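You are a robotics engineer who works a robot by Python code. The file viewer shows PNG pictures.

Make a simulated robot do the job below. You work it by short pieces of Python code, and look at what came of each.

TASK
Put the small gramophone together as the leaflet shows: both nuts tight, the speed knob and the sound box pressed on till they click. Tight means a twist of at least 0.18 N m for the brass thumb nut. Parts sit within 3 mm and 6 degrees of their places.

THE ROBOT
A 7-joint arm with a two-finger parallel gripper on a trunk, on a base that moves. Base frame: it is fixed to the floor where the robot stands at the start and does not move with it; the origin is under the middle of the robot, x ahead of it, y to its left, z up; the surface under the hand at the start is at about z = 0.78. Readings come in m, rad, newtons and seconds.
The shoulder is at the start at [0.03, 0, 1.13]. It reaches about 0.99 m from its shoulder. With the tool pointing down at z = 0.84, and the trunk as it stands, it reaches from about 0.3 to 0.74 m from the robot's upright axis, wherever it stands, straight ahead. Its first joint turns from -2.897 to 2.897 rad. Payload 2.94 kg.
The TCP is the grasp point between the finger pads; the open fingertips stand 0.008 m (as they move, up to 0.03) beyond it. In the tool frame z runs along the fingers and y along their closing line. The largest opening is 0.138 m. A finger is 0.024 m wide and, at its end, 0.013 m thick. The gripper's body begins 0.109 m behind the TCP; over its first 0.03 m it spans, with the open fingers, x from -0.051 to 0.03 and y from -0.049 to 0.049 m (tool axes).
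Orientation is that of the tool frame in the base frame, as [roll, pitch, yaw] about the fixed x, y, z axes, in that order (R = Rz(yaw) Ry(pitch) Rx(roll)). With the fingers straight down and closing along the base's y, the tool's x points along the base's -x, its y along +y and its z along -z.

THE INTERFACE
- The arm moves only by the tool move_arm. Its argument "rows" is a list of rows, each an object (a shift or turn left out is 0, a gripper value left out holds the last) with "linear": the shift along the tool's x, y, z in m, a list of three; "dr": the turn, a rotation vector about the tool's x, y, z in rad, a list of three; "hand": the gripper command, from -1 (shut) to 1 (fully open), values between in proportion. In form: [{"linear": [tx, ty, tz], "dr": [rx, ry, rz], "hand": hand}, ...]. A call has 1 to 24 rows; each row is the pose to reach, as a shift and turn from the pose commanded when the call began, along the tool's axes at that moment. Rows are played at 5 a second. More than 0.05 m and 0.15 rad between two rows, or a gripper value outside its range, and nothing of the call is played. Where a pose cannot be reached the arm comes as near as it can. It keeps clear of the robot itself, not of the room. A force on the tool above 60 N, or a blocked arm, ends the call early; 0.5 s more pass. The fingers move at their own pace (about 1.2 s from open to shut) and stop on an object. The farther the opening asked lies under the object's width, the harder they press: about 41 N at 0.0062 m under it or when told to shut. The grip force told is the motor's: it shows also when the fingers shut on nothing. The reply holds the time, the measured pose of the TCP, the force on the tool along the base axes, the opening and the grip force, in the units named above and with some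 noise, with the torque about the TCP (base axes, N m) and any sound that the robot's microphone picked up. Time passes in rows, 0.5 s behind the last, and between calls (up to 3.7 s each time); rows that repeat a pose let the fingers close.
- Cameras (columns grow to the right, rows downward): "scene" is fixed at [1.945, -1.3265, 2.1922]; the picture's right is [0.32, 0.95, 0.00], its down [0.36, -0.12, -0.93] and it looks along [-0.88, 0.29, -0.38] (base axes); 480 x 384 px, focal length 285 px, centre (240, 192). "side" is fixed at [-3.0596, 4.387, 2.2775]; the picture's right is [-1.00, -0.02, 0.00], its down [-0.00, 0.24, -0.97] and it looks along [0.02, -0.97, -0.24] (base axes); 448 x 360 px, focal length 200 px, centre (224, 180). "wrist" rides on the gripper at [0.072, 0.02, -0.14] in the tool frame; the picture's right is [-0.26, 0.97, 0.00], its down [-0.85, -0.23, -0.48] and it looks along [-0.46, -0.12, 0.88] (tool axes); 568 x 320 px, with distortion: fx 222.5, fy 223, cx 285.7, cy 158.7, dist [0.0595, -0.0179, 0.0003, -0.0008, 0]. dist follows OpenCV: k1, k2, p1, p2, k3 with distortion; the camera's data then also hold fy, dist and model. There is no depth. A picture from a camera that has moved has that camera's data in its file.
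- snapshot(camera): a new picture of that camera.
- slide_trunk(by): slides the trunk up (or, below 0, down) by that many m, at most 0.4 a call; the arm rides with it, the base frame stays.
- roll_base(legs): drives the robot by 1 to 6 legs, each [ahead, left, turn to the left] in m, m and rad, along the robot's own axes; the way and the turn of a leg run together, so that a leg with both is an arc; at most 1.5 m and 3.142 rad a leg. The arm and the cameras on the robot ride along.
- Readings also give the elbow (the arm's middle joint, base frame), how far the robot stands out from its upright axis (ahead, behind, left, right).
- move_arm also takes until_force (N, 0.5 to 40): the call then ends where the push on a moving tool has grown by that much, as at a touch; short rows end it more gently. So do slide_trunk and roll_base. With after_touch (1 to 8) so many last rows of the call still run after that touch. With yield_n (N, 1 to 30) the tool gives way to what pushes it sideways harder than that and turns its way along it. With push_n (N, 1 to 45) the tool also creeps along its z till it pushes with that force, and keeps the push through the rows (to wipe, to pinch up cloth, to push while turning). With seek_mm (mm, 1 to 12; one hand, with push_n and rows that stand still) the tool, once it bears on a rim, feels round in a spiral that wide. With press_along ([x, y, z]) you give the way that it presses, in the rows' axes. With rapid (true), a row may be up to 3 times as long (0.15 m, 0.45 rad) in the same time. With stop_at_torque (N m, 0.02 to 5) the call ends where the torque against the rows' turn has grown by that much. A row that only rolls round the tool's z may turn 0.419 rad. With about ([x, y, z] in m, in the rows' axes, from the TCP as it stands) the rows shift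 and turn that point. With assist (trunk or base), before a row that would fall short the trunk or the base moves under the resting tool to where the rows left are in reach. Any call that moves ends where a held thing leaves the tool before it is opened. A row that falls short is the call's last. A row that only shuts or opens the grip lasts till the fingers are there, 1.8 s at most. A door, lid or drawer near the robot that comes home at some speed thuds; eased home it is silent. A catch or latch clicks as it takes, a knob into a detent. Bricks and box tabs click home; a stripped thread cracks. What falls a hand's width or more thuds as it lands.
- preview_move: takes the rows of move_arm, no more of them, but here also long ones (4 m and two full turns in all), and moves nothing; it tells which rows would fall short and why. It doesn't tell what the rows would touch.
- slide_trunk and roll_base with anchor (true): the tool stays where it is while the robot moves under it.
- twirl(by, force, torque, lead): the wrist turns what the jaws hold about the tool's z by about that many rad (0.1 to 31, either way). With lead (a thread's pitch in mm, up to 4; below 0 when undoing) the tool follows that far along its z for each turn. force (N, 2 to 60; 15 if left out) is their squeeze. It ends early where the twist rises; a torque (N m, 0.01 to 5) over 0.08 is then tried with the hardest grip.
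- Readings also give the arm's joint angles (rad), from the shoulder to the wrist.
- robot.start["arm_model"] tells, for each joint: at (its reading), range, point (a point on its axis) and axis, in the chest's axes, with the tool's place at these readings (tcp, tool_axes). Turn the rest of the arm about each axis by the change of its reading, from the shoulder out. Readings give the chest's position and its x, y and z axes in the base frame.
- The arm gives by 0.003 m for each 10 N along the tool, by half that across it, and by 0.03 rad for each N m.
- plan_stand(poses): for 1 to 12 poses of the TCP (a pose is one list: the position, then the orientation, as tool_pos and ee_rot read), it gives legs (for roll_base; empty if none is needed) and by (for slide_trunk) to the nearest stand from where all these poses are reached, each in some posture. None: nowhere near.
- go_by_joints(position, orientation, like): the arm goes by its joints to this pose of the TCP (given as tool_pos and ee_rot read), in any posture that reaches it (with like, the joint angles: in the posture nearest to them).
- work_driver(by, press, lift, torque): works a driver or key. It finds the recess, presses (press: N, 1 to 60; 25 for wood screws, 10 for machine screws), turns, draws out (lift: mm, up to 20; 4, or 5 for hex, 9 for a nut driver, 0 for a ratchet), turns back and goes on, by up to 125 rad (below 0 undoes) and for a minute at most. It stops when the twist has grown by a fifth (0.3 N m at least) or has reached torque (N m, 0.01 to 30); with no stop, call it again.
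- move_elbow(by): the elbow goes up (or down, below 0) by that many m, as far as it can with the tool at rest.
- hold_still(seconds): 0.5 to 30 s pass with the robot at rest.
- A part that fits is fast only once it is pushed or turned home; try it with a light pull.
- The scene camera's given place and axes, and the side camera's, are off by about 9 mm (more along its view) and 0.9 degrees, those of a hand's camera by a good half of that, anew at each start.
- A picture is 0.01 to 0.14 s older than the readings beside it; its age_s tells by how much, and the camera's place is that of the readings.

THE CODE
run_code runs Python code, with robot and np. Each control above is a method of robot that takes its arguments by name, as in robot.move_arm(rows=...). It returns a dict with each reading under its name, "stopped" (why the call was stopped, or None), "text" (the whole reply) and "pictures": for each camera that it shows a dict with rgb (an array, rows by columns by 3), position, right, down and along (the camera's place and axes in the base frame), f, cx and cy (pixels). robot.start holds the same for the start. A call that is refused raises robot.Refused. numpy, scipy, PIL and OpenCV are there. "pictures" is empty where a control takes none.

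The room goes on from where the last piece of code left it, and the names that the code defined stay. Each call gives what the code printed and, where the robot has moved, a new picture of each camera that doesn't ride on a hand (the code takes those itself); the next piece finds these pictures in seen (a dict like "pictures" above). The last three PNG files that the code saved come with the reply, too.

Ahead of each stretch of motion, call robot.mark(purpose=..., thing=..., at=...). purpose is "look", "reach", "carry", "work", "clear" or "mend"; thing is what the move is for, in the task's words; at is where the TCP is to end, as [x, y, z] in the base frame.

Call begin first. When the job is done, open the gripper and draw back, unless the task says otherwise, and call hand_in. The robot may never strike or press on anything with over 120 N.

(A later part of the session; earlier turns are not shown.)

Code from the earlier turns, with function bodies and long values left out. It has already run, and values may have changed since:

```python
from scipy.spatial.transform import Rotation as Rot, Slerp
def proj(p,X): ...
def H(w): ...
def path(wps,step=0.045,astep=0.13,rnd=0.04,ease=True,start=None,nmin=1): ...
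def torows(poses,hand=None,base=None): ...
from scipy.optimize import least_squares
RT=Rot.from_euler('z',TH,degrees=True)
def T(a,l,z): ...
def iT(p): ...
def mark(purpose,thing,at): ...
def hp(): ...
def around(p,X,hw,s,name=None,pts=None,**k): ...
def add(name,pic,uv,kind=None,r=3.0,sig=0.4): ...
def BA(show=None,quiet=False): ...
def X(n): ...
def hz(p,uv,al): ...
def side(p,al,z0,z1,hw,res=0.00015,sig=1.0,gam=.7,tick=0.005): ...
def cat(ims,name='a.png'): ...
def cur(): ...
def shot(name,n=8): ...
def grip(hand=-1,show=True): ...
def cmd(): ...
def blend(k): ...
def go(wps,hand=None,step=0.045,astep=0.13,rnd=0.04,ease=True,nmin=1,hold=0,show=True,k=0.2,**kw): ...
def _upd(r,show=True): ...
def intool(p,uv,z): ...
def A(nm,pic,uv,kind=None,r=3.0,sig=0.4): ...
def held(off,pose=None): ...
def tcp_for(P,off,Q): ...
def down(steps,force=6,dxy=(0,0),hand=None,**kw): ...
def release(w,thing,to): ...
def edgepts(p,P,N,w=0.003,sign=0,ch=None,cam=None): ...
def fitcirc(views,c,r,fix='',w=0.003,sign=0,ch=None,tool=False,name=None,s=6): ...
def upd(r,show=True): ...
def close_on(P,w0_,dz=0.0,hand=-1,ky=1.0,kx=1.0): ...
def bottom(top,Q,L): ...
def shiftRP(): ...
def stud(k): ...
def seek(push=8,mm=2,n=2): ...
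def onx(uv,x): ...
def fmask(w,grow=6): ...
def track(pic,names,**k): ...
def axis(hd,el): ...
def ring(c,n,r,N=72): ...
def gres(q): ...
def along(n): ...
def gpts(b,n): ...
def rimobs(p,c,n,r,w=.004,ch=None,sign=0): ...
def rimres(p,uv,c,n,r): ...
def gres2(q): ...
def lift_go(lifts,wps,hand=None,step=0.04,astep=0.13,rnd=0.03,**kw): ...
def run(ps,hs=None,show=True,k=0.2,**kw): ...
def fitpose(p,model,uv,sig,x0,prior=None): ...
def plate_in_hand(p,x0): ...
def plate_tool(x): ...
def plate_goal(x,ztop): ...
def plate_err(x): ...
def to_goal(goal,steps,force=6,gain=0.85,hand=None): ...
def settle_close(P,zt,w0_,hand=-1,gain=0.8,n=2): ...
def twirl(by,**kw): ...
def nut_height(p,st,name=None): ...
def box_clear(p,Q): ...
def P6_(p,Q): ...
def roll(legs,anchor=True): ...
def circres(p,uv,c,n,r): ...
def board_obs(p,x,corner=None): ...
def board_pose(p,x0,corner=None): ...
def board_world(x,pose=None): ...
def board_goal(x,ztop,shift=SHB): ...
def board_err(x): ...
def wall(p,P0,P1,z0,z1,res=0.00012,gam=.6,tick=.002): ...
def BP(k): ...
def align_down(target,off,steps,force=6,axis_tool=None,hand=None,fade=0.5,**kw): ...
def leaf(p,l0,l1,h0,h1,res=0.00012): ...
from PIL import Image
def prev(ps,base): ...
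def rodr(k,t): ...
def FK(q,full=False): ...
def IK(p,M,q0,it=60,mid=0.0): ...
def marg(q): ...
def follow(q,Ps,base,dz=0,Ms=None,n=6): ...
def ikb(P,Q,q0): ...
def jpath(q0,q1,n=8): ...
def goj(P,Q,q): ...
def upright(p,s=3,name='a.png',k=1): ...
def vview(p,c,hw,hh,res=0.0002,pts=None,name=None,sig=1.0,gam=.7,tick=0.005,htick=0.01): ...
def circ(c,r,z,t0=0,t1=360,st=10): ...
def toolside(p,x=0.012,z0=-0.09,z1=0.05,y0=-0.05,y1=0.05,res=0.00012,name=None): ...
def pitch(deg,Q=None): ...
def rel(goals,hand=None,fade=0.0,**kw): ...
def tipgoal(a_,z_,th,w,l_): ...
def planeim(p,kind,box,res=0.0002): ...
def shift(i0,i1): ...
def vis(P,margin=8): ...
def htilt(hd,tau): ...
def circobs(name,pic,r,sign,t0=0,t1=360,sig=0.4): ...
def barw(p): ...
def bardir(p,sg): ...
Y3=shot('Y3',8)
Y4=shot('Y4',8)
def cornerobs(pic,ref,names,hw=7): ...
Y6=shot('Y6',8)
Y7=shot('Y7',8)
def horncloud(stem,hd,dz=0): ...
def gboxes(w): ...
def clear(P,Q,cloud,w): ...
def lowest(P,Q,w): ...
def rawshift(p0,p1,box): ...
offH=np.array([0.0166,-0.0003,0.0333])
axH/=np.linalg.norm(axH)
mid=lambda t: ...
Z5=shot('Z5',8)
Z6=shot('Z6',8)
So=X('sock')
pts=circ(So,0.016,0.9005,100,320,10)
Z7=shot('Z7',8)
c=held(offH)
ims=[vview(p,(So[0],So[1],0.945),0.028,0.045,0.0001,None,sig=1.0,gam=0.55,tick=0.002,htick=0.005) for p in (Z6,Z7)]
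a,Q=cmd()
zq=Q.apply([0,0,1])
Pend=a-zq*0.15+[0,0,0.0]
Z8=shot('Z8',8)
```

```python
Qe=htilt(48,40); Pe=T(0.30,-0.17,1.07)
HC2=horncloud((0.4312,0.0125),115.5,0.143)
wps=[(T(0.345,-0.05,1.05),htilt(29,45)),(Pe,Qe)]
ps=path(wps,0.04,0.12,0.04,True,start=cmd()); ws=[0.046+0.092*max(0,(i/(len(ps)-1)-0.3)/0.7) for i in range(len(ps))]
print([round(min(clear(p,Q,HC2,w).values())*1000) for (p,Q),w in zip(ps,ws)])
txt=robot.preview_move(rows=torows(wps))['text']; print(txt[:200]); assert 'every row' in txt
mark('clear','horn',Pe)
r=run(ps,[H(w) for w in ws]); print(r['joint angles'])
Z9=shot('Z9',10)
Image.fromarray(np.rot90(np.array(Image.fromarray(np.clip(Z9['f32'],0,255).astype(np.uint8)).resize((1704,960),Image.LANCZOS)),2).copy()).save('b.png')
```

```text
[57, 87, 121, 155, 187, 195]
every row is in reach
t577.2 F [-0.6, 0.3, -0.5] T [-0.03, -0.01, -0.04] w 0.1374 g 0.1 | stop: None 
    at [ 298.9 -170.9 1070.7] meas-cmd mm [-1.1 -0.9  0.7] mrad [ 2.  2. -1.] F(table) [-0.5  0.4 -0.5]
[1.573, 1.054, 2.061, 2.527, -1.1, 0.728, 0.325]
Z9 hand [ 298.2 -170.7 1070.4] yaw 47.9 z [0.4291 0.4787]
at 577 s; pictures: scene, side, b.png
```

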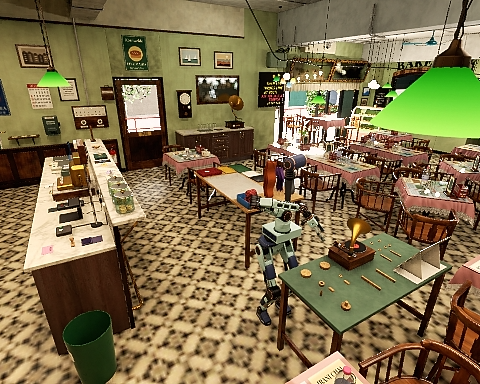

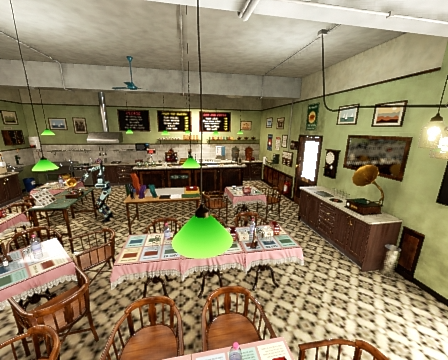

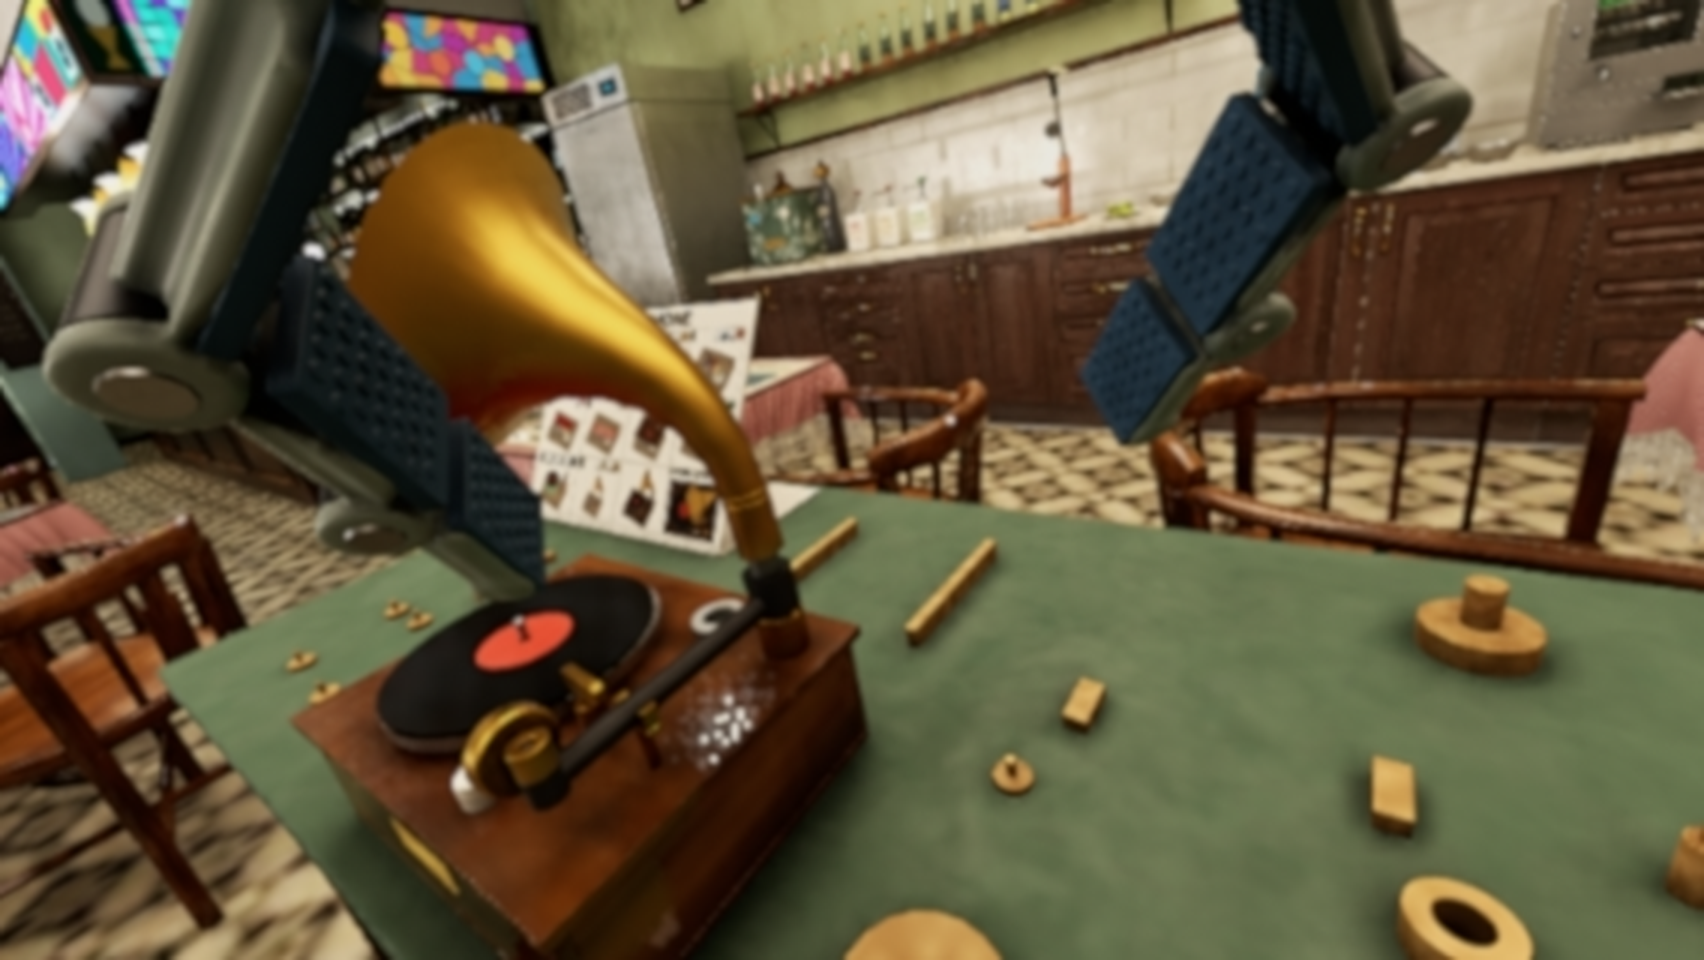

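```python
def rimmodel(hd,lean):
    f=np.array([np.cos(hd),np.sin(hd),0]); s=np.cross([0,0,1.],f); R=Rot.from_rotvec(s*lean)
    c=np.array([0.4309,0.0127,0.943])+R.apply(f*0.1163+[0,0,0.168]); return c,R.apply(axis(hd,np.radians(27.6)))
x=np.array([np.radians(115.5),np.radians(2.4)])
for w in (0.006,0.004,0.003):
    c,n=rimmodel(*x); ob=[]
    for p in (Z9,Z8):
        uv=rimobs(p,c,n,0.091,w=w); ob.append((p,uv))
    def res(y):
        c,n=rimmodel(*y); P,_=ring(c,n,0.091,1440); out=[]
        for p,uv in ob:
            m=proj(p,RT.apply(P)); m=m[np.isfinite(m).all(1)]; out.append(np.sqrt(((uv[:,None]-m[None])**2).sum(2).min(1)+1e-2))
        return np.concatenate(out)
    s=least_squares(res,x,loss='cauchy',f_scale=.6,diff_step=2e-3); x=s.x; print(np.degrees(x).round(2),np.median(s.fun).round(2),len(s.fun))
c,n=rimmodel(*x); P,_=ring(c,n,0.091,48)
i1=around(Z9,c,(75,75),5,None,pts=list(P))[::-1,::-1]
i2=around(Z9,(0.33,0.02,0.91),(75,75),5,None,pts=[X('pin'),X('fkR'),X('fkL'),X('stip'),X('bNR'),X('bFR')]+circ(So,0.016,0.9005,150,330,20)+circ(So,0.0155,0.9285,150,330,20))[::-1,::-1]
cat([i1,i2],'a.png')
sc=robot.snapshot(camera='scene')['pictures']['scene']
Image.fromarray(sc['rgb'][190:340,270:450]).resize((1080,900),Image.LANCZOS).save('b.png')
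```

```text
[114.76   2.99] 0.58 109
[114.55   3.07] 0.57 110
[114.52   3.05] 0.54 111
at 577 s; pictures: a.png, b.png
```

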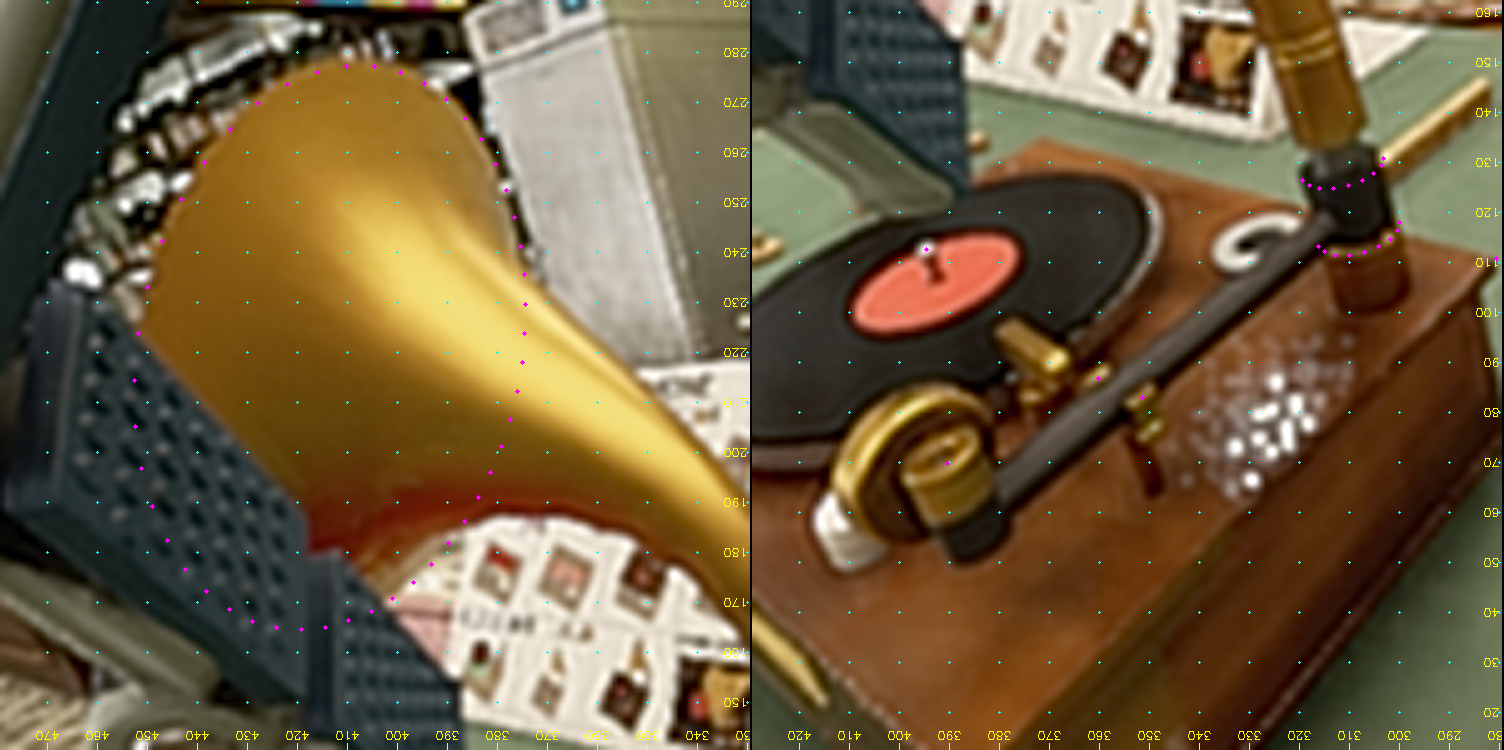

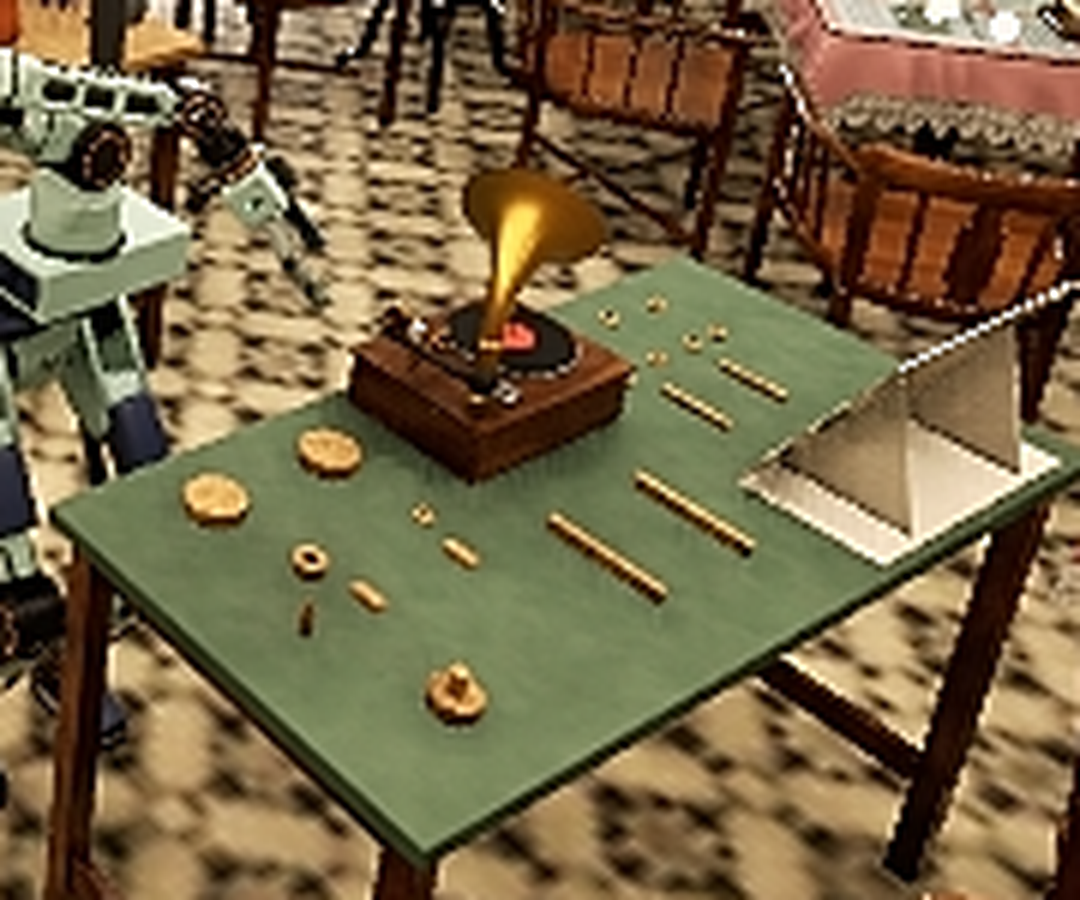

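Request:
hand_in()

```text
Handed in.
```

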